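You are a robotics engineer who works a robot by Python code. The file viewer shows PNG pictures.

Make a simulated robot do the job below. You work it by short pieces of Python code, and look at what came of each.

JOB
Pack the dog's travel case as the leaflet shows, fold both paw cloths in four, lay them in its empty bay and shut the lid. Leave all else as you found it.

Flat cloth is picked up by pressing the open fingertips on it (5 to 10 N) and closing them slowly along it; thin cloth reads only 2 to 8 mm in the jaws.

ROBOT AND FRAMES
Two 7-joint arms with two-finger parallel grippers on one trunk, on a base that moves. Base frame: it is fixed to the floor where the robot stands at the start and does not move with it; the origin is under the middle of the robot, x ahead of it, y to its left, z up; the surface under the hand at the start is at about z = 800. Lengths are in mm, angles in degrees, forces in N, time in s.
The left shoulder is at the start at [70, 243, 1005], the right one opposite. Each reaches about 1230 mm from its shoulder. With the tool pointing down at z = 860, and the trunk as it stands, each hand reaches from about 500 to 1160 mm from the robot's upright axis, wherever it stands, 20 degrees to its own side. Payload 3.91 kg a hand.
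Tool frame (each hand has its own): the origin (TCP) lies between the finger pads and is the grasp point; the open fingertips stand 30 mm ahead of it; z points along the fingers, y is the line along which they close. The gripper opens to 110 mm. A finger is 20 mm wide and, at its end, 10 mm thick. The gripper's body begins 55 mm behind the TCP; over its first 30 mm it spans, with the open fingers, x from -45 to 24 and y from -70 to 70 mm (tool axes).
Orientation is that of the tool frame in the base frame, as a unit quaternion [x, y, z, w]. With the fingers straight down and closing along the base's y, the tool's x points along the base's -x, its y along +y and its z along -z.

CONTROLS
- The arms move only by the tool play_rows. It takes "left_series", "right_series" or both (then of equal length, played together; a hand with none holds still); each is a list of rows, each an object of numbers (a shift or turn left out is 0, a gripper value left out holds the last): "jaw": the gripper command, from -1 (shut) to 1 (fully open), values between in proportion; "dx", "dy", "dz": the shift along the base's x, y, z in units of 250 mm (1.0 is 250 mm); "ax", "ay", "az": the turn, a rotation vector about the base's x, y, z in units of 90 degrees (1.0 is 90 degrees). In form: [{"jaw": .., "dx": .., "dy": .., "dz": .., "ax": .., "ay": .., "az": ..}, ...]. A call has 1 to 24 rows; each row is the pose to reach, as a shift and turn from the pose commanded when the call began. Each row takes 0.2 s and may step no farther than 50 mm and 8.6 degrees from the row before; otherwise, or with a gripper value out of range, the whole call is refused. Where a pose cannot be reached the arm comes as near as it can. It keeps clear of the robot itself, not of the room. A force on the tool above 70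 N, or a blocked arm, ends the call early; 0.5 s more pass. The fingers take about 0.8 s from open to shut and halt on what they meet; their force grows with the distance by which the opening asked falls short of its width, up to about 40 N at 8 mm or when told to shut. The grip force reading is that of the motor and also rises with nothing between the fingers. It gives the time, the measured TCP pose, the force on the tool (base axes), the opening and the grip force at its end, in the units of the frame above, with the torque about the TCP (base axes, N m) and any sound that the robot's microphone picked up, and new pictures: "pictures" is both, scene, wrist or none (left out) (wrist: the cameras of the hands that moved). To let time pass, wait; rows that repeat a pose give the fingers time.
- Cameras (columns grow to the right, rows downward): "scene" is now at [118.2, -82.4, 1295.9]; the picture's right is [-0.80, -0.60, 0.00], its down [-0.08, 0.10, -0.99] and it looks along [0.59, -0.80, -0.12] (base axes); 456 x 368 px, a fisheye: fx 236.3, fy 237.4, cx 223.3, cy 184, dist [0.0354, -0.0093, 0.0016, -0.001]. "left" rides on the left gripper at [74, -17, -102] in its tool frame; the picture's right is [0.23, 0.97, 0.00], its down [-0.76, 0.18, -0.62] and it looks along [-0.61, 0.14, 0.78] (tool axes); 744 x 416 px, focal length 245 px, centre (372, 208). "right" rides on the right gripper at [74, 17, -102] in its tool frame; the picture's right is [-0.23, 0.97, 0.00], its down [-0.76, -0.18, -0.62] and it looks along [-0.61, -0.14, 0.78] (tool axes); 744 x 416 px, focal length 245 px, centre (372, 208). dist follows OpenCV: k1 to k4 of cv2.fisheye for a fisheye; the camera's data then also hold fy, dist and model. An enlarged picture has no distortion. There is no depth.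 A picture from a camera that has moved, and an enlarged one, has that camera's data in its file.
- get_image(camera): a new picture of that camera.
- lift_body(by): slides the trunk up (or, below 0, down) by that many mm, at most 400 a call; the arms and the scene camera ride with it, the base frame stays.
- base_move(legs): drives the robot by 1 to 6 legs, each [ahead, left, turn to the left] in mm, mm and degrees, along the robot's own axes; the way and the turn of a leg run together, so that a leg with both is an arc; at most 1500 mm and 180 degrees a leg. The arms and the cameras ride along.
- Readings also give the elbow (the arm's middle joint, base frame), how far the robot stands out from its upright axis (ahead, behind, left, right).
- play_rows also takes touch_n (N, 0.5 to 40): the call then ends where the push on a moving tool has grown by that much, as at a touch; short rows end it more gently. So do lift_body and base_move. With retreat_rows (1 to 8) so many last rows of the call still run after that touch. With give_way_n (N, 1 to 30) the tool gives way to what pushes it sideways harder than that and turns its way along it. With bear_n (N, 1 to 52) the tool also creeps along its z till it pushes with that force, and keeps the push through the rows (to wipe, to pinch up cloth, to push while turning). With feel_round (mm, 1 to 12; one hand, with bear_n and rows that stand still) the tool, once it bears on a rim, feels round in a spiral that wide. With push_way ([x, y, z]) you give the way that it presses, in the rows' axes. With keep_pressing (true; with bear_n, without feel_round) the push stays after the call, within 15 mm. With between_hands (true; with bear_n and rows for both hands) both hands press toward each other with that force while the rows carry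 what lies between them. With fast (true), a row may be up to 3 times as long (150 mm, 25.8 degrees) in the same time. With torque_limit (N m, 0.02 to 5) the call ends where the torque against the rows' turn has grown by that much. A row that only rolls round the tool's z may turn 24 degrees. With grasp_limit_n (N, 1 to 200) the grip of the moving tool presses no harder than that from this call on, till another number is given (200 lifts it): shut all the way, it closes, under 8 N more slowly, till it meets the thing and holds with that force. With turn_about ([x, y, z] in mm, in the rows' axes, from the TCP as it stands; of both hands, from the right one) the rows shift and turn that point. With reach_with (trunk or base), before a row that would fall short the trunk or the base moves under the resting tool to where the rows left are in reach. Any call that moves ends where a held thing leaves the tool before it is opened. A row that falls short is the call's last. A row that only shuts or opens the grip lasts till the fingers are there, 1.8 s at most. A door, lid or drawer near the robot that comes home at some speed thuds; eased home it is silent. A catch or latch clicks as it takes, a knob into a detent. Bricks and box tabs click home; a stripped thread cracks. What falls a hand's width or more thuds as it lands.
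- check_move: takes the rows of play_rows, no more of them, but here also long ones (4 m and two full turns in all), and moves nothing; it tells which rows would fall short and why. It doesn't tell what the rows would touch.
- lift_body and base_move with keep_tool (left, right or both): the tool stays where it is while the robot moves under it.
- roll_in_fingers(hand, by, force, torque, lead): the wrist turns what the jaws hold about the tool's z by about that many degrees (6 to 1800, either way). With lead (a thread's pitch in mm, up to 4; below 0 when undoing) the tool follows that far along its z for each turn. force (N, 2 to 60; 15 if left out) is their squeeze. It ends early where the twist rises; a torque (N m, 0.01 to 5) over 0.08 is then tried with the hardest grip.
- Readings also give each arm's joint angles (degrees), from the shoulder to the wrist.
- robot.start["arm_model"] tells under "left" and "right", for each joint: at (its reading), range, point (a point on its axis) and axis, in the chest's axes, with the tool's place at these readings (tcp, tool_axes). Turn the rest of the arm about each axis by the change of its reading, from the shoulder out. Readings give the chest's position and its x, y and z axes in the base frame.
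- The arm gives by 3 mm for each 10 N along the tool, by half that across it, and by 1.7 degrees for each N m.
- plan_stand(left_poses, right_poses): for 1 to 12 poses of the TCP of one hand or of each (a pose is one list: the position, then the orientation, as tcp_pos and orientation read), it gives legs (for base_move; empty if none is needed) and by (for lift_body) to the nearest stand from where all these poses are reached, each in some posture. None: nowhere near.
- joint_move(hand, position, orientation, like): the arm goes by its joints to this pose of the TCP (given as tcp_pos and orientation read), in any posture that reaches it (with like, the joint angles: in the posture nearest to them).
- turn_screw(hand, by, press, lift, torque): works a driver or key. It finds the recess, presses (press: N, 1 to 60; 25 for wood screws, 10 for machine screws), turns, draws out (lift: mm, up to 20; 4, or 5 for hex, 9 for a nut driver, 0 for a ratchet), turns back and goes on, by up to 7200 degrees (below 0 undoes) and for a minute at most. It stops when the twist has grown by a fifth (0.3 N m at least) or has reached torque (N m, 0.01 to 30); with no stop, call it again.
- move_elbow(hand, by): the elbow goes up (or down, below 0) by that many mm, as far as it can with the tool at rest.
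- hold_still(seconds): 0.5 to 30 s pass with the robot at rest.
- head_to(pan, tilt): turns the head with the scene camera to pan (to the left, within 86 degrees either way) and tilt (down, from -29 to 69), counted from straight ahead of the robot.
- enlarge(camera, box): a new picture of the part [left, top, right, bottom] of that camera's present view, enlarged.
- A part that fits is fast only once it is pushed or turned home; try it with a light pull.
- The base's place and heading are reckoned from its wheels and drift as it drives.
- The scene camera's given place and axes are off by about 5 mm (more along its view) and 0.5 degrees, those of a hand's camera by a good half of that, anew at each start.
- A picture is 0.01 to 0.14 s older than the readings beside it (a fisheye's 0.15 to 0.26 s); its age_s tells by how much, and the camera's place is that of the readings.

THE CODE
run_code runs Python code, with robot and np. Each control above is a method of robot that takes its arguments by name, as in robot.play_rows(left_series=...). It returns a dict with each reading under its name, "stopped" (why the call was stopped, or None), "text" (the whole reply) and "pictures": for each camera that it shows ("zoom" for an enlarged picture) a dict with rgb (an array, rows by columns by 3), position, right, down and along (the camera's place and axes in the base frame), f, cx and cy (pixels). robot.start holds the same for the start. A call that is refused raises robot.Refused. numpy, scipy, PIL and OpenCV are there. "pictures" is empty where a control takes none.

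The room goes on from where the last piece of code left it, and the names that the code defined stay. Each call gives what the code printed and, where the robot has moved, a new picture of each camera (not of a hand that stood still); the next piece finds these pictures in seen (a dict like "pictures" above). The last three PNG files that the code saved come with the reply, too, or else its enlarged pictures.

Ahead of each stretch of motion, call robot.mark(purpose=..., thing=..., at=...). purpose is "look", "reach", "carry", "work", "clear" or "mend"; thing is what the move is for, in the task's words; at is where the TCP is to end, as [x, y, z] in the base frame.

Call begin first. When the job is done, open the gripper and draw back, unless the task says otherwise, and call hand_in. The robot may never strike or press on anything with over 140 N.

Request:
begin()

```text
The code runs in /workdir/runs/start0.
time: 0.0
left_tcp_pos: [908.9, -9.5, 1139.2]
left_orientation: [-0.001, 1.0, 0.001, -0.001]
left_wrist_force: [0.6, -0.5, 0.4]
left_ft_torque: [0.02, -0.04, -0.05]
left_finger_gap: 110.0
left_grasp_force: 0.0
left_joint angles: [99.7, 13.3, -68.9, 64.6, 88.5, -114.6, 52.7]
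left_elbow: [593.4, 334.2, 1110.2]
right_tcp_pos: [588.0, -664.9, 1125.0]
right_orientation: [-0.001, 1.0, 0.0, 0.0]
right_wrist_force: [-0.1, 0.0, -0.4]
right_ft_torque: [0.0, -0.04, -0.01]
right_finger_gap: 110.1
right_grasp_force: 0.0
right_joint angles: [3.4, 110.3, 11.5, 100.8, 112.8, -99.6, 14.1]
right_elbow: [93.7, -746.9, 1203.1]
trunk travel left (down, up): [-450.0, 490.0]
robot x, y, heading: [-0.8, -0.3, -0.0]
stands out: [975.0, 270.0, 426.0, 839.0]
chest position: [7.8, -4.0, 1024.0]
chest axes: [[1.0, 0.0, -0.0087], [0.0, 1.0, 0.0043], [0.0087, -0.0043, 1.0]]
head pan, tilt: [-53.4, 6.6]
at 0 s; pictures: scene, right, left
```

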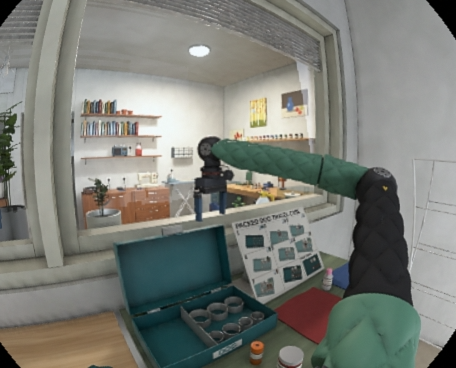

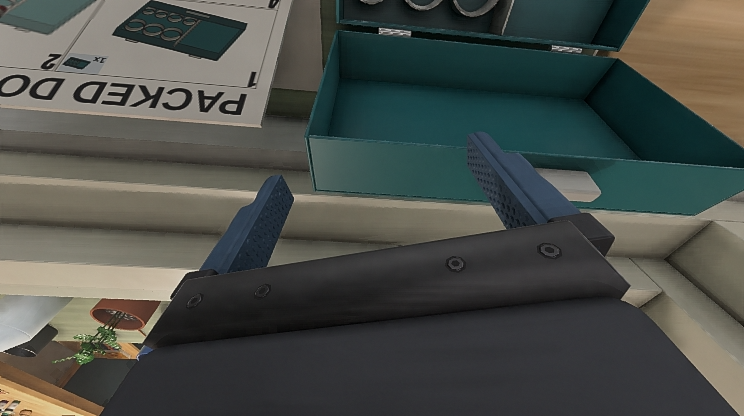

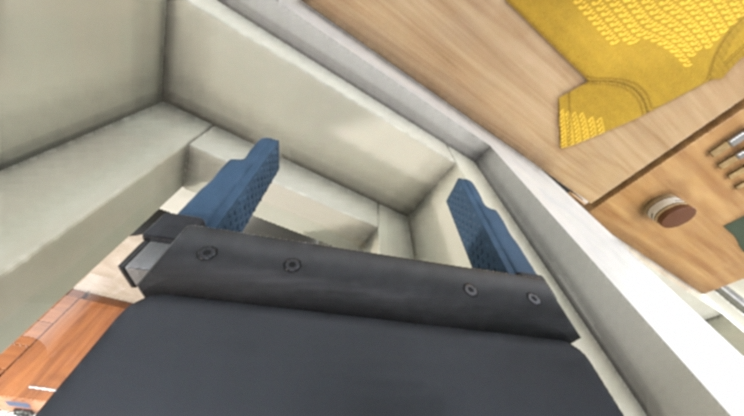

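```python
import json
print(robot.start.keys())
print({k:v for k,v in robot.start['pictures']['scene'].items() if k!='rgb'})
print(robot.start['arm_model'])
r=robot.enlarge(camera='scene',box=[225,195,335,305])
print(r['text'])
print({k:v for k,v in r['pictures']['zoom'].items() if k!='rgb'}, r['pictures']['zoom']['rgb'].shape)
```

```text
dict_keys(['stopped', 'text', 'time', 'left_tcp_pos', 'left_orientation', 'left_wrist_force', 'left_ft_torque', 'left_finger_gap', 'left_grasp_force', 'left_joint angles', 'left_elbow', 'right_tcp_pos', 'right_orientation', 'right_wrist_force', 'right_ft_torque', 'right_finger_gap', 'right_grasp_force', 'right_joint angles', 'right_elbow', 'trunk travel left (down, up)', 'robot x, y, heading', 'stands out', 'chest position', 'chest axes', 'head pan, tilt', 'pictures', 'arm_model'])
{'position': array([ 118.2,  -82.4, 1295.9]), 'right': array([-0.803 , -0.596 ,  0.0044]), 'down': array([-0.0767,  0.096 , -0.9924]), 'along': array([ 0.591 , -0.7973, -0.1228]), 'f': 236.3, 'cx': 223.3, 'cy': 184.0, 'fy': 237.4, 'dist': array([ 0.0354, -0.0093,  0.0016, -0.001 ]), 'model': 'fisheye', 'age_s': 0.191}
{'left': {'at': [99.67, 13.27, -68.91, 64.56, 88.51, -114.61, 52.74], 'range': [[-66.0, 170.0], [-23.0, 147.0], [-147.0, 147.0], [2.0, 144.0], [-164.0, 164.0], [-115.0, 115.0], [-172.0, 172.0]], 'point': [[61.4, 160.1, -19.4], [61.4, 246.8, -19.8], [216.8, 284.1, 7.9], [585.0, 337.6, 87.3], [701.7, 244.8, 155.5], [886.5, 0.5, 301.8], [887.4, 0.1, 246.8]], 'axis': [[0.0, -1.0, 0.0043], [-0.1765, 0.0043, 0.9843], [-0.958, -0.2302, -0.1708], [0.2459, -0.3541, -0.9023], [-0.5445, 0.7197, -0.4308], [-0.7952, -0.6063, -0.0077], [-0.0158, 0.008, 0.9998]], 'slides': [False, False, False, False, False, False, False], 'tcp': [889.5, -1.0, 111.8], 'tool_axes':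 [[-0.9999, -0.001, -0.0158], [-0.0009, 1.0, -0.008], [0.0158, -0.008, -0.9998]]}, 'right': {'at': [3.41, 110.33, 11.47, 100.84, 112.81, -99.58, 14.14], 'range': [[-66.0, 170.0], [-23.0, 147.0], [-147.0, 147.0], [2.0, 144.0], [-164.0, 164.0], [-115.0, 115.0], [-172.0, 172.0]], 'point': [[61.4, -151.6, -18.1], [61.4, -238.2, -17.7], [57.5, -390.1, 39.2], [84.4, -741.9, 181.3], [242.4, -736.5, 224.9], [565.6, -653.3, 286.8], [566.6, -653.7, 231.8]], 'axis': [[0.0, -1.0, 0.0043], [-0.9977, -0.0003, -0.0681], [-0.0237, -0.9362, 0.3506], [-0.261, 0.3443, 0.9018], [0.9523, 0.2449, 0.1821], [0.247, -0.9689, 0.0116], [0.0183, -0.0073, -0.9998]], 'slides': [False, False, False, False, False, False, False], 'tcp': [569.1, -654.7, 96.8], 'tool_axes': [[-0.9998, -0.0029, -0.0182], [-0.0028, 1.0, -0.0074], [0.0183, -0.0073, -0.9998]]}}
3.49 times; it has an f, cx and cy of its own
{'position': array([ 118.2,  -82.4, 1295.9]), 'right': array([-0.803 , -0.596 ,  0.0044]), 'down': array([-0.0767,  0.096 , -0.9924]), 'along': array([ 0.591 , -0.7973, -0.1228]), 'f': 825.0, 'cx': -4.2, 'cy': -38.2, 'age_s': 0.191} (456, 456, 3)
at 0 s; pictures: 002_zoom.png
```

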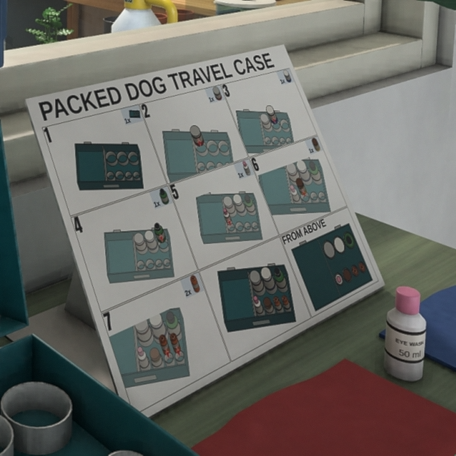

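```python
robot.mark(purpose='look',thing='travel case and table',at=[588,-665,1125])
r=robot.head_to(pan=-65,tilt=38)
print(r['text'])
from PIL import Image
def up(p,name,s=2):
    im=Image.fromarray(p['rgb']); im.resize((im.width*s,im.height*s),Image.LANCZOS).save(name)
up(r['pictures']['scene'],'a.png',3)
```

```text
time: 1.4
left_tcp_pos: [909.2, -10.5, 1139.8]
left_orientation: [-0.001, 1.0, 0.002, -0.002]
left_wrist_force: [-0.2, -0.2, -0.2]
left_ft_torque: [-0.01, -0.03, 0.02]
left_finger_gap: 110.0
left_grasp_force: 0.0
left_joint angles: [99.7, 13.3, -68.9, 64.6, 88.6, -114.7, 52.8]
left_elbow: [593.4, 334.2, 1110.2]
right_tcp_pos: [588.5, -663.5, 1124.8]
right_orientation: [-0.001, 1.0, 0.0, 0.0]
right_wrist_force: [0.2, 0.5, -0.5]
right_ft_torque: [0.0, 0.0, 0.04]
right_finger_gap: 110.1
right_grasp_force: 0.0
right_joint angles: [3.1, 110.5, 11.6, 100.8, 113.0, -99.5, 14.1]
right_elbow: [97.4, -749.8, 1200.3]
trunk travel left (down, up): [-450.0, 490.0]
robot x, y, heading: [-0.8, -0.3, -0.0]
stands out: [975.0, 270.0, 426.0, 839.0]
chest position: [7.8, -4.0, 1024.0]
chest axes: [[1.0, 0.0, -0.0087], [0.0, 1.0, 0.0043], [0.0087, -0.0043, 1.0]]
head pan, tilt: [-65.0, 38.0]
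at 1 s; pictures: scene, a.png
```

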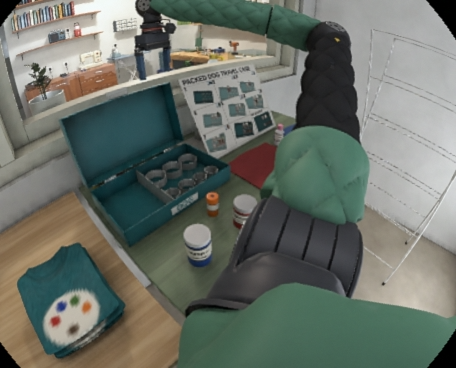

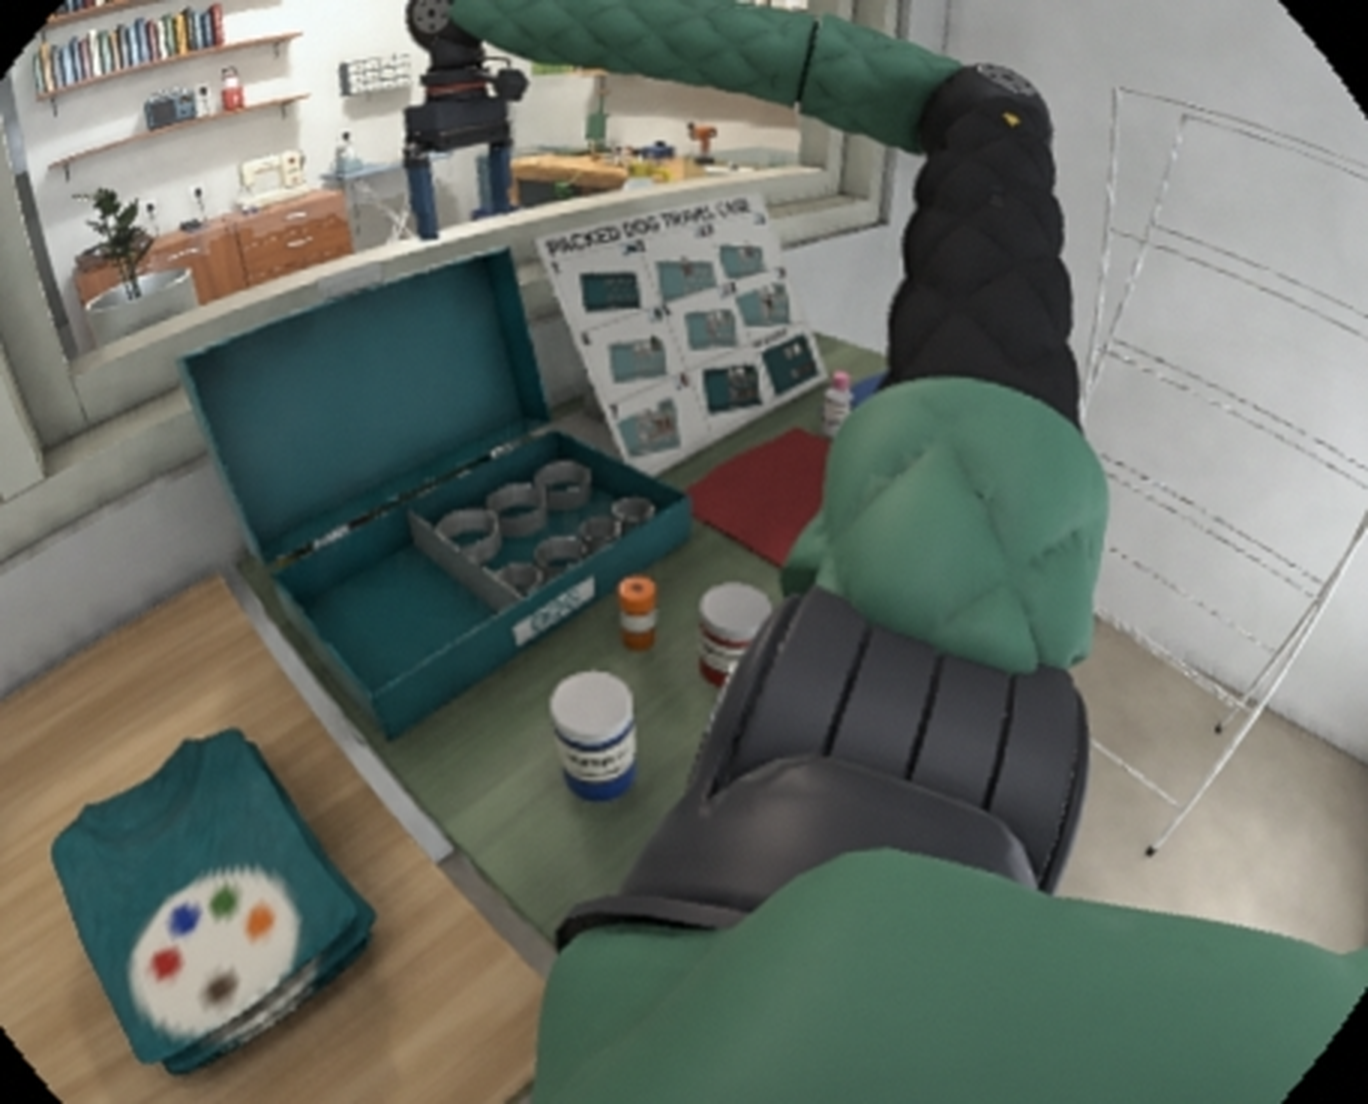

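```python
import cv2
from scipy.spatial.transform import Rotation as Rot
def ray(p,u,v):
    if p.get('model')=='fisheye':
        K=np.array([[p['f'],0,p['cx']],[0,p['fy'],p['cy']],[0,0,1]])
        xd=(u-p['cx'])/p['f']; yd=(v-p['cy'])/p['fy']; td=np.hypot(xd,yd); th=td; k=p['dist']
        for _ in range(20):
            f=th*(1+k[0]*th**2+k[1]*th**4+k[2]*th**6+k[3]*th**8)-td
            df=1+3*k[0]*th**2+5*k[1]*th**4+7*k[2]*th**6+9*k[3]*th**8
            th-=f/df
        s=np.sin(th)/td if td>1e-9 else 1
        c=np.array([xd*s,yd*s,np.cos(th)])
    else:
        c=np.array([(u-p['cx'])/p['f'],(v-p['cy'])/p['f'],1.])
    d=c[0]*np.array(p['right'])+c[1]*np.array(p['down'])+c[2]*np.array(p['along'])
    return d/np.linalg.norm(d)
def hit(p,u,v,z):
    d=ray(p,u,v); o=np.array(p['position']); return o+d*(z-o[2])/d[2]
def proj(p,X):
    X=np.array(X,float)-np.array(p['position'])
    c=np.array([X@np.array(p['right']),X@np.array(p['down']),X@np.array(p['along'])])
    if p.get('model')=='fisheye':
        r=np.hypot(c[0],c[1]); th=np.arctan2(r,c[2]); k=p['dist']
        td=th*(1+k[0]*th**2+k[1]*th**4+k[2]*th**6+k[3]*th**8)
        return np.array([p['cx']+p['f']*td*c[0]/r,p['cy']+p['fy']*td*c[1]/r])
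    return np.array([p['cx']+p['f']*c[0]/c[2],p['cy']+p['f']*c[1]/c[2]])
def tri(obs):
    A=np.zeros((3,3));b=np.zeros(3)
    for p,u,v in obs:
        d=ray(p,u,v);o=np.array(p['position']);M=np.eye(3)-np.outer(d,d);A+=M;b+=M@o
    X=np.linalg.solve(A,b)
    return X,[round(float(np.linalg.norm(np.cross(X-np.array(p['position']),ray(p,u,v)))),1) for p,u,v in obs]
np.set_printoptions(precision=1,suppress=True,linewidth=150)
S1=r['pictures']['scene']
for n,(u,v) in dict(case_fl=(390,738),case_fr=(690,540),tbl_far=(820,335),tbl_l1=(450,858),tbl_l0=(240,555),blue=(600,785),orange=(640,640),leaf_l=(645,472),leaf_r=(830,378),red1=(690,500),red2=(800,432)).items():
    print(n,hit(S1,u/3,v/3,800))
print('rack',hit(S1,1150/3,853/3,0),hit(S1,1218/3,730/3,0))
Z1=robot.enlarge(camera='scene',box=[70,130,250,260])['pictures']['zoom']
Z2=robot.enlarge(camera='scene',box=[170,180,270,280])['pictures']['zoom']
r=robot.head_to(pan=0,tilt=45)
S2=r['pictures']['scene']
up(S2,'a.png',2); up(Z1,'b.png',2); up(Z2,'c.png',2)
```

```text
case_fl [ 433.3 -283.1  800. ]
case_fr [ 321.9 -620.6  800. ]
tbl_far [  352.2 -1260.6   800. ]
tbl_l1 [ 326.4 -222.1  800. ]
tbl_l0 [ 765.  -381.8  800. ]
blue [ 263.1 -324.8  800. ]
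orange [ 303.8 -470.8  800. ]
leaf_l [ 422.5 -717.9  800. ]
leaf_r [  291.2 -1086.2   800. ]
red1 [ 351.2 -687.2  800. ]
red2 [ 284.7 -895.5  800. ]
rack [ -601.9 -1018.9     0. ] [ -824.2 -1450.8     0. ]
at 3 s; pictures: scene, a.png, b.png, c.png
```

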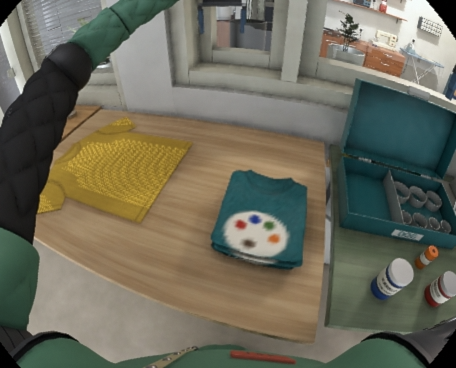

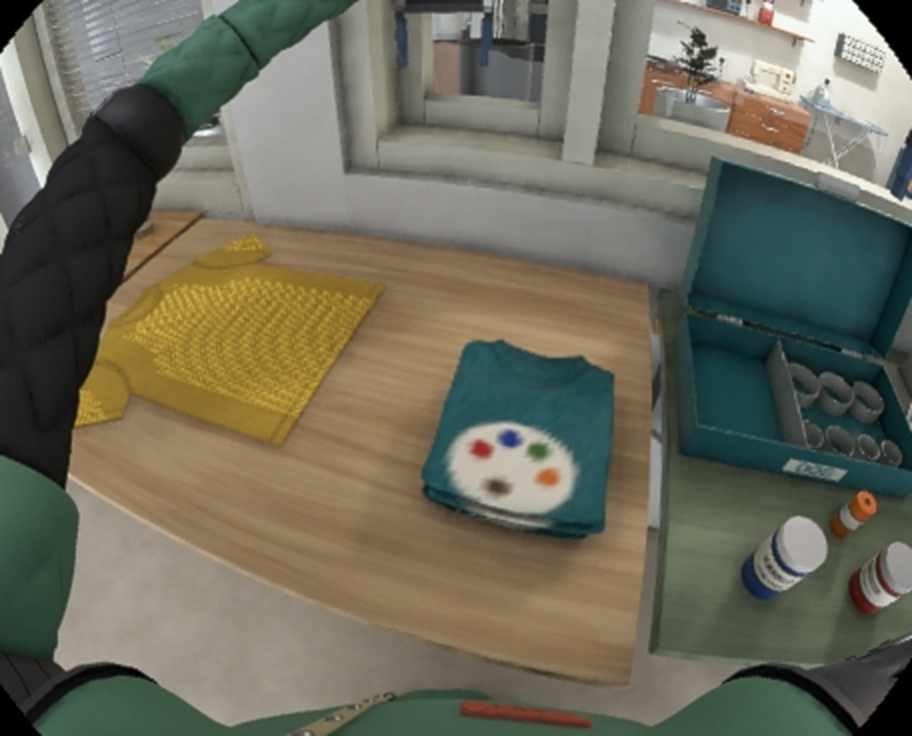

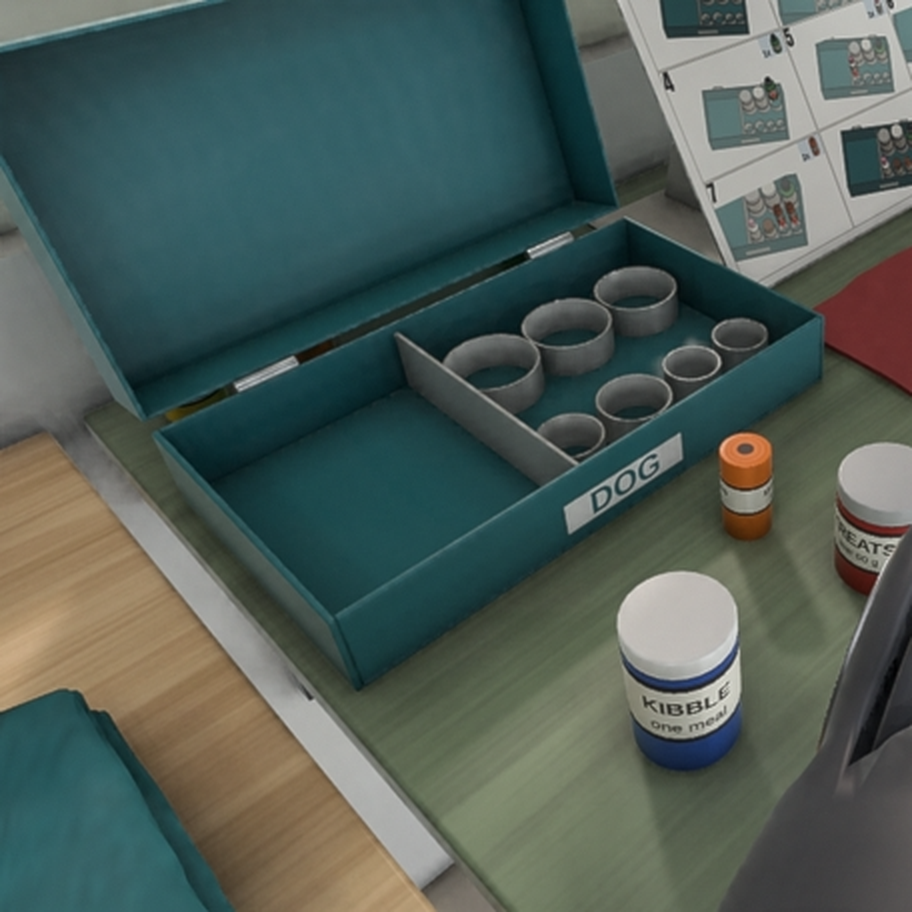

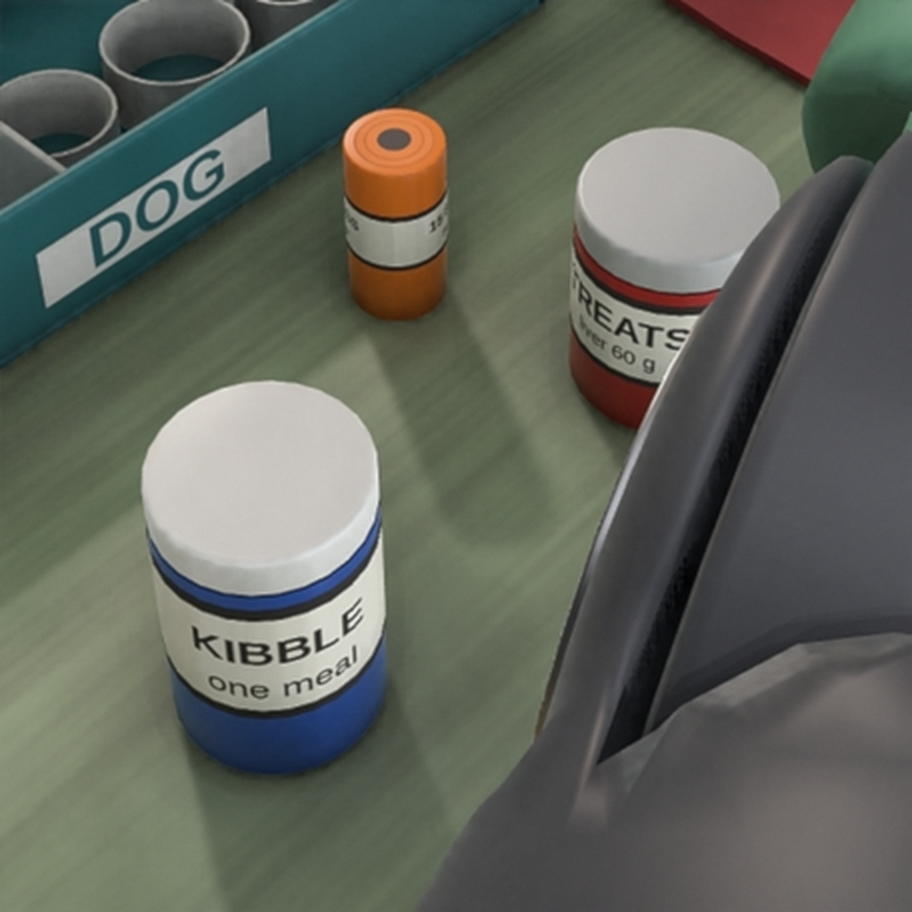

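```python
for n,(u,v) in dict(wood_fr=(630,685),wood_br=(648,285),wood_f2=(300,597),green_fl=(652,652),green_f2=(800,663),green_bl=(665,292)).items():
    print(n,hit(S2,u/2,v/2,800))
r=robot.head_to(pan=-86,tilt=35)
S3=r['pictures']['scene']
up(S3,'a.png',3)
```

```text
wood_fr [ 183.1 -163.6  800. ]
wood_br [ 762.7 -342.4  800. ]
wood_f2 [271.6 133.8 800. ]
green_fl [ 210.6 -189.4  800. ]
green_f2 [ 164.9 -349.7  800. ]
green_bl [ 744.7 -367.9  800. ]
at 5 s; pictures: scene, a.png
```

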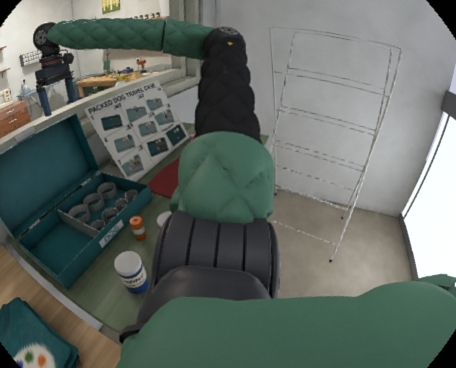

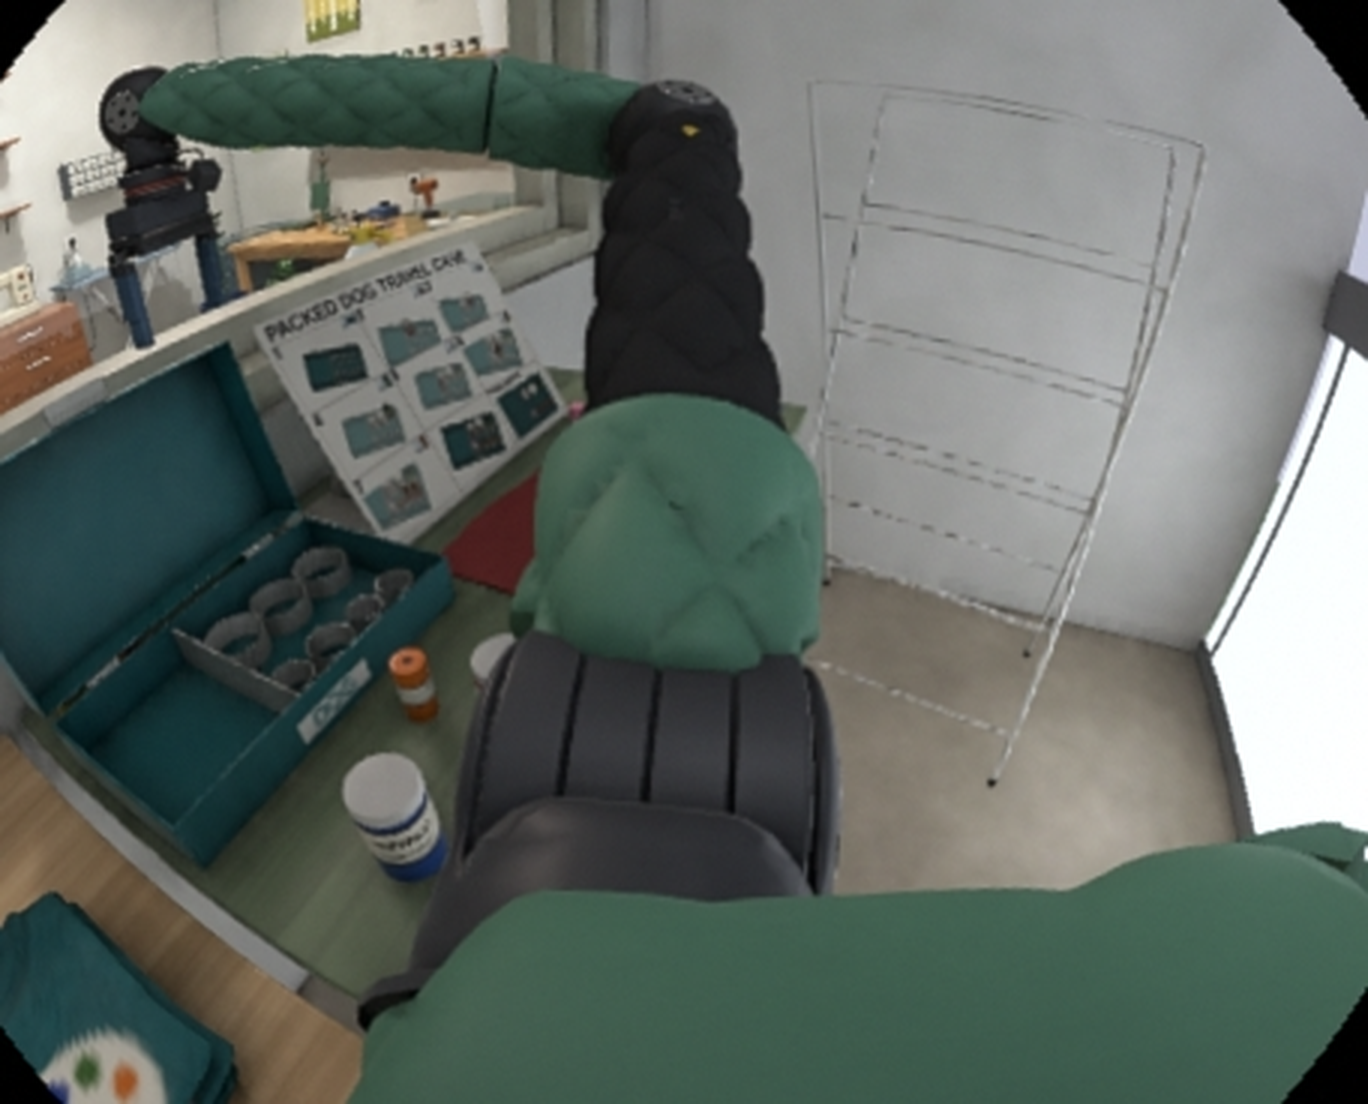

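```python
H=np.radians(-17.5)
eA=np.array([np.cos(H),np.sin(H),0]); eB=np.array([-np.sin(H),np.cos(H),0])
def T(X): return np.array([X@eA,X@eB,X[2]])
for n,(u,v,z) in dict(rack_near_back=(992,783,0),rack_far_back=(1027,655,0),rack_far_front=(827,583,0),corner=(1198,648,0),wall_b=(1235,830,0),wall_r=(840,568,0),green_fr=(805,407,800)).items():
    X=hit(S3,u/3,v/3,z);print(n,X,T(X))
for n,(u,v) in dict(case_fl=(390,738),case_fr=(690,540),tbl_far=(820,335),blue=(600,785),orange=(640,640),leaf_l=(645,472),leaf_r=(830,378),red1=(690,500),red2=(800,432)).items():
    print(n,T(hit(S1,u/3,v/3,800)))
for n,(u,v) in dict(wood_fr=(630,685),wood_br=(648,285),wood_f2=(300,597),green_fl=(652,652),green_f2=(800,663),green_bl=(665,292)).items():
    print(n,T(hit(S2,u/2,v/2,800)))
print('L',T(np.array(r['left_tcp_pos'])),T(np.array(r['left_elbow'])),'R',T(np.array(r['right_tcp_pos'])),T(np.array(r['right_elbow'])))
Z=robot.enlarge(camera='scene',box=[250,10,456,290])['pictures']['zoom']
up(Z,'a.png',2)
print(S1['position'],S2['position'],S3['position'])
```

```text
rack_near_back [ -600.5 -1024.6     0. ] [ -264.6 -1157.7     0. ]
rack_far_back [ -823.2 -1453.2     0. ] [ -348.1 -1633.5     0. ]
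rack_far_front [ -282.5 -1737.5     0. ] [  253.  -1742.1     0. ]
corner [-1452.1 -1489.2     0. ] [ -937.1 -1857.      0. ]
wall_b [-1226.6  -840.5     0. ] [ -917.1 -1170.4     0. ]
wall_r [ -330.8 -1814.8     0. ] [  230.3 -1830.2     0. ]
green_fr [  -75.4 -1143.1   800. ] [  271.8 -1112.9   800. ]
case_fl [ 498.4 -139.8  800. ]
case_fr [ 493.6 -495.   800. ]
tbl_far [  714.9 -1096.3   800. ]
blue [ 348.6 -230.6  800. ]
orange [ 431.3 -357.7  800. ]
leaf_l [ 618.8 -557.6  800. ]
leaf_r [ 604.3 -948.4  800. ]
red1 [ 541.6 -549.8  800. ]
red2 [ 540.8 -768.5  800. ]
wood_fr [ 223.9 -101.   800. ]
wood_br [830.3 -97.2 800. ]
wood_f2 [218.8 209.2 800. ]
green_fl [ 257.8 -117.4  800. ]
green_f2 [ 262.4 -283.9  800. ]
green_bl [ 820.8 -126.9  800. ]
L [ 870.3  263.4 1139.7] [ 465.4  497.2 1110.2] R [ 760.8 -455.8 1124.8] [ 318.4 -685.8 1200.3]
[  98.3  -86.  1244. ] [ 144.4   -5.3 1233.4] [  67.4  -96.  1248.9]
at 5 s; pictures: a.png
```

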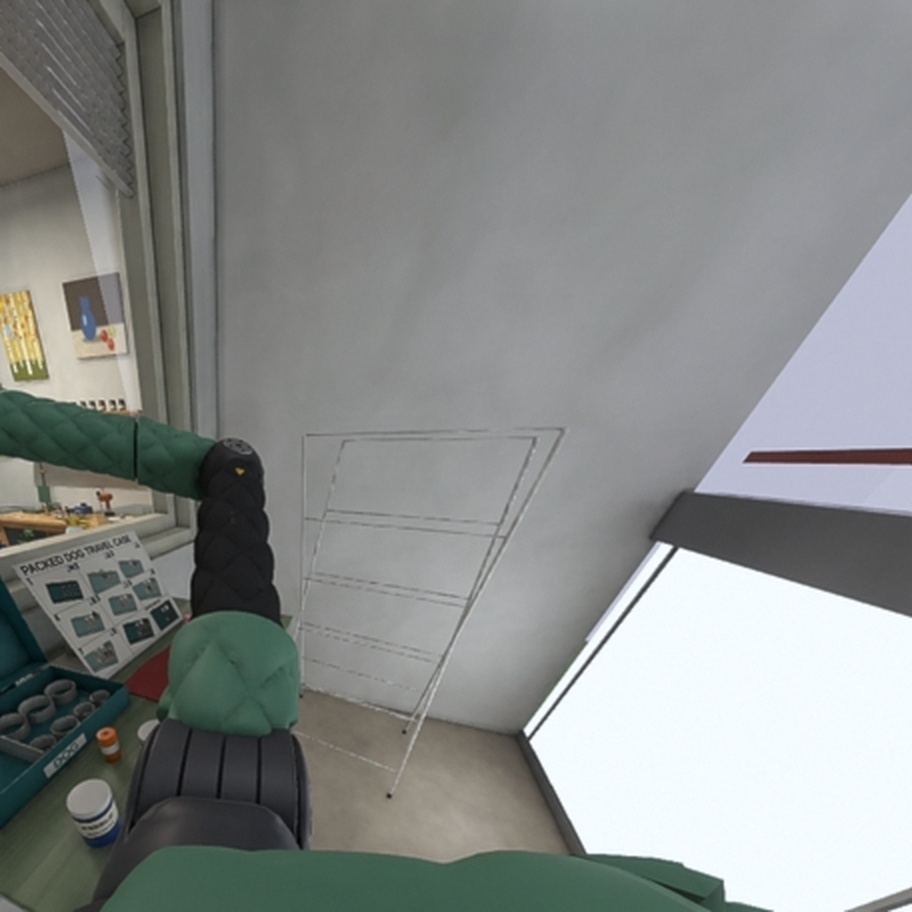

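```python
R0=robot.start['pictures']['right']; S0=robot.start['pictures']['scene']
print({k:v for k,v in R0.items() if k!='rgb'})
X,e=tri([(R0,306,135),(S1,510/3,250/3),(S3,230/3,343/3)]);print('lid top right',X,T(X),e)
X,e=tri([(R0,337,24),(Z1,627/2,218/2)]);print('case back right rim',X,T(X),e)
X,e=tri([(R0,261,126),(S1,537/3,237/3),(S3,255/3,325/3)]);print('leaflet top left',X,T(X),e)
# rack
p1=hit(S3,992/3,783/3,0);p2=hit(S3,1027/3,655/3,0);n=np.cross(p2-p1,[0,0,1])
for (u,v) in [(1203,148),(1172,150),(1165,288),(1128,402),(1092,512)]:
    d=ray(S3,u/3,v/3);o=S3['position'];X=o+d*((p1-o)@n)/(d@n);print(T(X))
up(R0,'a.png',2)
```

```text
{'position': array([ 515.3, -648. , 1227. ]), 'right': array([0.2, 1. , 0. ]), 'down': array([ 0.8, -0.2,  0.6]), 'along': array([ 0.6, -0.1, -0.8]), 'f': 244.9, 'cx': 372.0, 'cy': 208.0, 'age_s': 0.024}
lid top right [ 575.3 -708.  1053.8] [ 761.6 -502.3 1053.8] [3.8, 3.6, 0.9]
case back right rim [ 518.4 -689.7  849. ] [ 701.8 -501.9  849. ] [3.3, 3.3]
leaflet top left [ 557.4 -733.  1063.6] [ 752.  -531.5 1063.6] [1.2, 2.5, 1.3]
[ -276.6 -1226.   1304.6]
[ -358.1 -1690.4  1304.3]
[ -296.6 -1340.2  1062.2]
[ -313.  -1433.2   816.3]
[ -313.4 -1436.    565.4]
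at 5 s; pictures: a.png
```

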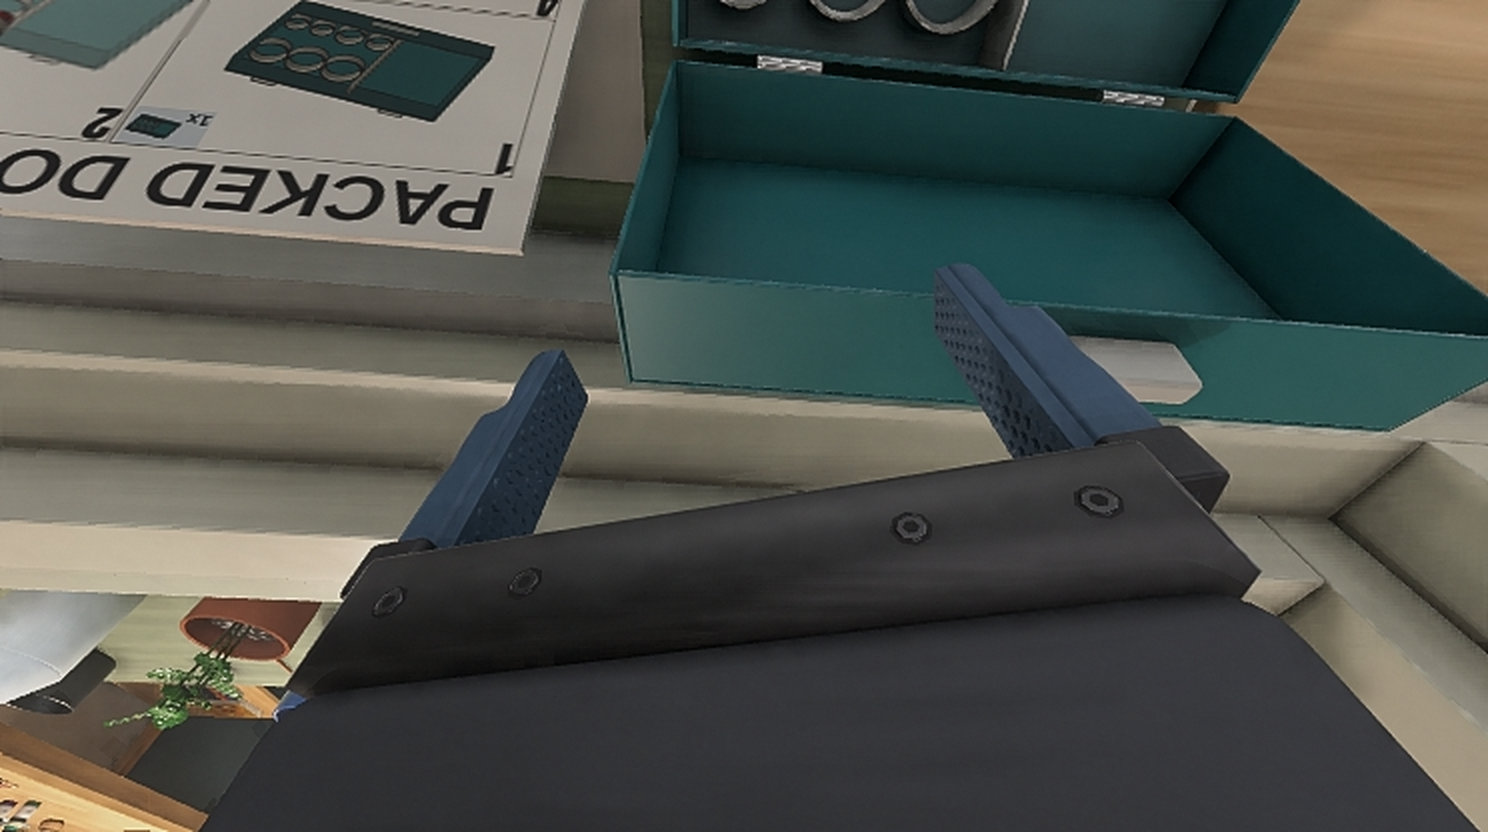

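```python
np.set_printoptions(precision=2,suppress=True,linewidth=150)
ST={'last':r}
def upd(r):
    if 'left_tcp_pos' in r: ST['last']=r
    return r
def pose(h):
    r=ST['last']; return np.array(r[h+'_tcp_pos'],float),Rot.from_quat(r[h+'_orientation'])
def W(a,b,z): return a*eA+b*eB+np.array([0,0,z])
def show(r,hs=('left','right')):
    print('t',r['time'],'stopped',r['stopped'],'base',r['robot x, y, heading'])
    for h in hs:
        print(h,'T',T(np.array(r[h+'_tcp_pos'])),'q',r[h+'_orientation'],'F',r[h+'_wrist_force'],'tq',r[h+'_ft_torque'],'gap',r[h+'_finger_gap'],'gf',r[h+'_grasp_force'])
        print('   elbowT',T(np.array(r[h+'_elbow'])),'j',r[h+'_joint angles'])
    ks=[l for l in r['text'].split('\n') if l.split(':')[0] not in r or l.startswith('sound')]
    if ks: print('  |',' | '.join(ks))
def J(gap): return float(np.clip(gap/55-1,-1,1))
def path(h,wps,v=42,w=7.5,blend=40,ease=True,nmin=1,start=None):
    """wps: list of (pos, Rot or None); returns list of (pos,Rot,s) with s the waypoint parameter"""
    p0,R0_=start if start else pose(h)
    P=[p0];Rs=[R0_]
    for p,R in wps:
        P.append(np.array(p,float) if p is not None else P[-1]);Rs.append(R if R is not None else Rs[-1])
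    c=[max(np.linalg.norm(P[i+1]-P[i])/v,np.degrees((Rs[i+1]*Rs[i].inv()).magnitude())/w,1e-3) for i in range(len(wps))]
    cum=np.r_[0,np.cumsum(c)]
    def at(t):
        t=min(max(t,0),cum[-1]); i=min(np.searchsorted(cum,t,side='right')-1,len(c)-1); f=(t-cum[i])/c[i]
        return P[i]+f*(P[i+1]-P[i]),Rot.from_rotvec(f*(Rs[i+1]*Rs[i].inv()).as_rotvec())*Rs[i],i+f
    L=cum[-1]; n=max(int(np.ceil(L+(1.5 if ease and L>1 else 0))),nmin)
    if ease and n>=4:
        wts=np.ones(n); wts[0]=.5; wts[-1]=.3; wts[-2]=.7
    else: wts=np.ones(n)
    ts=np.cumsum(wts)/wts.sum()*L
    out=[]
    for t in ts:
        p,R,s=at(t); d=min(blend/v,t,L-t)
        if d>0: p=np.mean([at(t+k*d)[0] for k in (-1,-.5,0,.5,1)],axis=0)
        out.append((p,R,s))
    return out
def mkrows(h,pts,jaws=None,start=None):
    p0,R0_=start if start else pose(h); rows=[]
    for i,(p,R,s) in enumerate(pts):
        d=(p-p0)/250; a=(R*R0_.inv()).as_rotvec()/(np.pi/2)
        row=dict(dx=d[0],dy=d[1],dz=d[2],ax=a[0],ay=a[1],az=a[2]); row={k:float(x) for k,x in row.items()}
        if jaws is not None:
            j=jaws(s) if callable(jaws) else jaws
            if j is not None: row['jaw']=J(j)
        rows.append(row)
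    return rows
def go(h,wps,gap=None,v=42,w=7.5,blend=40,ease=True,nmin=1,check=False,quiet=False,**kw):
    rows=mkrows(h,path(h,wps,v,w,blend,ease,nmin),gap)
    if check:
        c=robot.check_move(**{h+'_series':rows[:24]}); print(len(rows),c['text']); return c
    assert len(rows)<=24,len(rows)
    r=upd(robot.play_rows(**{h+'_series':rows},**kw))
    if not quiet: show(r,(h,))
    return r
def Rdown(yaw,tilt=0,roll=0):
    """tool down; yaw about z in the table frame (0: camera toward robot, fingers closing along b); tilt: fingers lean toward -tool x"""
    return Rot.from_euler('z',np.degrees(H)+yaw,degrees=True)*Rot.from_quat([0,1,0,0])*Rot.from_euler('y',-tilt,degrees=True)*Rot.from_euler('x',roll,degrees=True)
robot.mark(purpose='reach',thing="dog's travel case (take stand at its table)",at=[640,-300,1375])
r=upd(robot.lift_body(by=250)); show(r)
p,R=pose('right')
go('right',[([680,-280,p[2]-100],None)],check=True)
r=go('right',[([680,-280,p[2]-100],None)])
print(r['stands out'])
```

```text
t 8.7 stopped None base [-0.8, -0.3, -0.0]
left T [ 870.68  263.1  1388.5 ] q [-0.001, 1.0, 0.002, -0.002] F [0.7, -0.6, 0.1] tq [0.01, 0.0, 0.01] gap 110.0 gf 0.0
   elbowT [ 468.15  498.23 1356.1 ] j [99.6, 13.5, -68.8, 65.1, 88.7, -114.8, 53.1]
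right T [ 761.8 -455.4 1373.4] q [-0.001, 1.0, 0.001, 0.0] F [-0.2, 0.0, -0.3] tq [-0.01, 0.01, -0.02] gap 110.1 gf 0.0
   elbowT [ 313.78 -681.59 1449.1 ] j [3.6, 110.3, 11.5, 101.1, 112.9, -99.6, 14.3]
12 every row is in reach
t 12.1 stopped None base [-0.8, -0.3, -0.0]
right T [ 733.37  -61.62 1275.2 ] q [-0.001, 1.0, 0.001, 0.0] F [0.9, 0.2, 0.6] tq [-0.05, 0.01, 0.0] gap 110.1 gf 0.1
   elbowT [ 478.61 -484.4  1579.5 ] j [-32.5, 135.4, 38.8, 114.2, 123.1, -72.8, 46.5]
[975.0, 270.0, 429.0, 709.0]
at 12 s; pictures: scene, right, left
```

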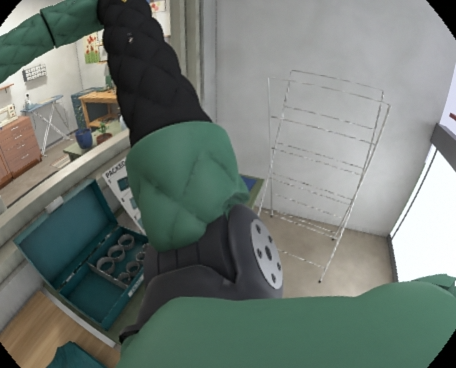

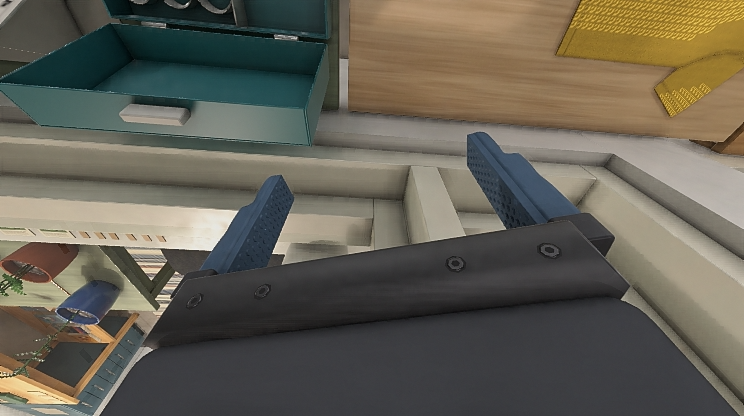

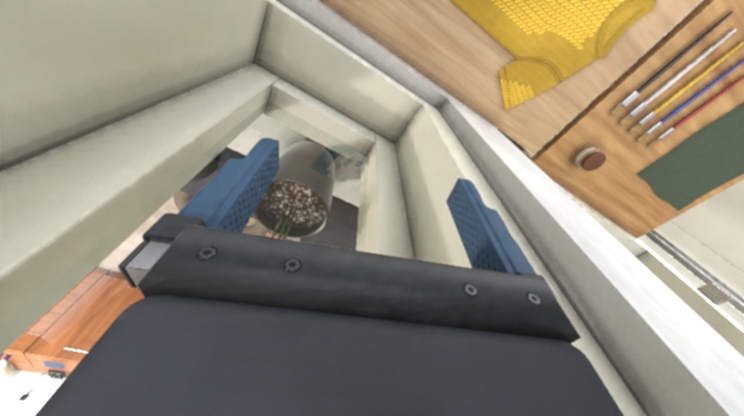

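```python
RA=seen['right']; SA=seen['scene']
robot.mark(purpose='reach',thing="dog's travel case (take stand at its table)",at=list(W(460,-820,1275)))
r=upd(robot.base_move(legs=[[-222,4,-17.5],[0,-510,0]])); show(r)
r=upd(robot.head_to(pan=0,tilt=42)); 
S4=r['pictures']['scene']; up(S4,'a.png',3)
x,y,hd=r['robot x, y, heading']; print(T(np.array([x,y,0])),hd, r['stands out'])
```

```text
t 17.1 stopped None base [-370.7, -459.1, -17.5]
left T [ 694.26 -564.77 1389.2 ] q [0.153, 0.988, 0.001, -0.001] F [-0.5, -0.1, 0.0] tq [0.02, -0.03, 0.0] gap 110.0 gf 0.0
   elbowT [ 379.42 -215.69 1359.5 ] j [99.6, 13.7, -68.7, 65.6, 88.7, -114.8, 53.4]
right T [ 464.83 -832.77 1274.8 ] q [0.151, 0.989, 0.002, 0.0] F [-0.3, -1.2, 0.0] tq [0.02, 0.01, -0.01] gap 110.1 gf 0.0
   elbowT [   96.22 -1158.49  1577.  ] j [-32.5, 135.6, 38.9, 114.2, 123.1, -72.7, 46.6]
[-215.45 -548.79    0.  ] -17.5 [974.0, 270.0, 430.0, 709.0]
at 19 s; pictures: scene, right, left, a.png
```

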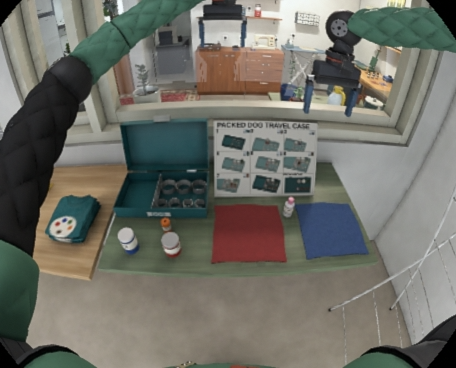

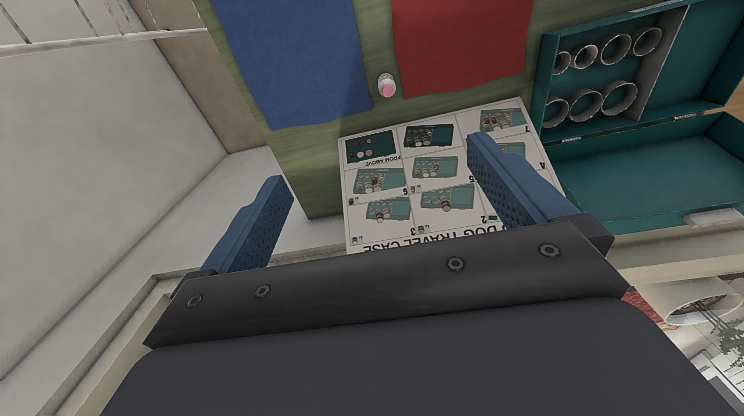

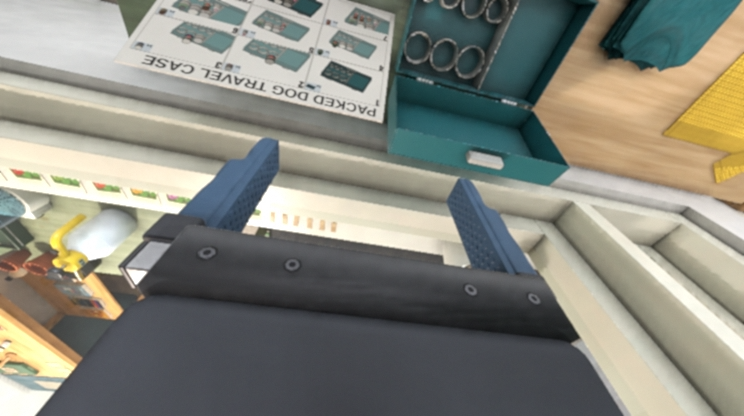

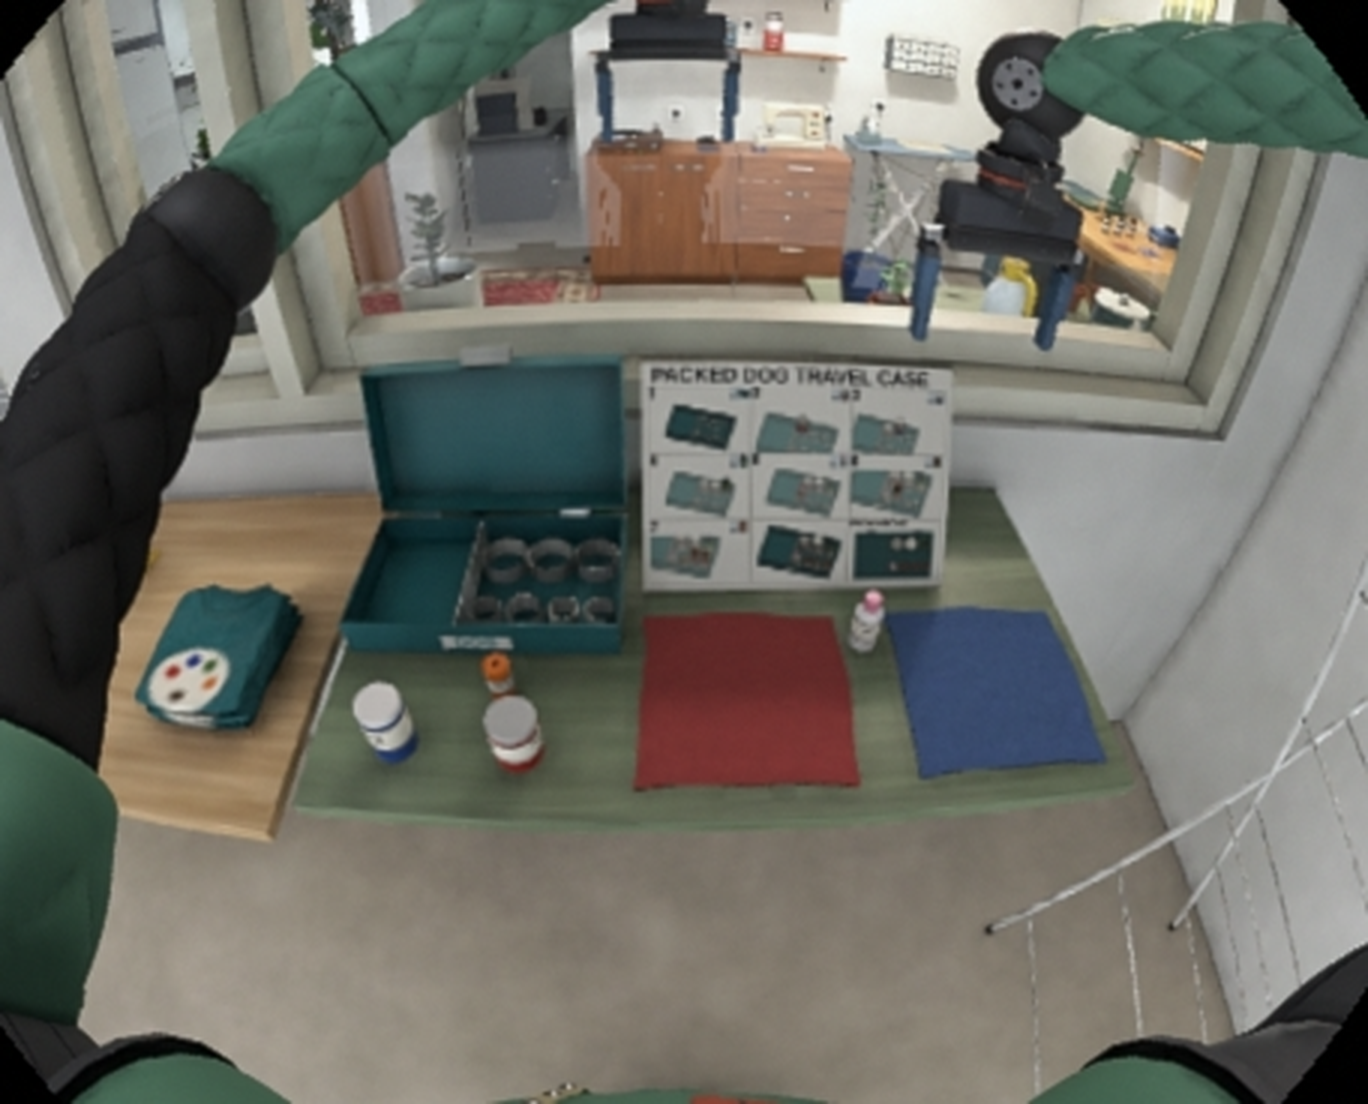

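```python
R4=seen['right'];L4=seen['left']
def zoom(cam,box): return robot.enlarge(camera=cam,box=[int(b) for b in box])['pictures']['zoom']
za=zoom('scene',[210,117,321,200]); up(za,'a.png',3)
zb=zoom('right',[335,95,535,255]); print(zb['rgb'].shape)
Image.fromarray(zb['rgb']).rotate(180).resize((zb['rgb'].shape[1]*2,zb['rgb'].shape[0]*2),Image.LANCZOS).save('b.png')
```

```text
(416, 744, 3)
at 19 s; pictures: a.png, b.png
```

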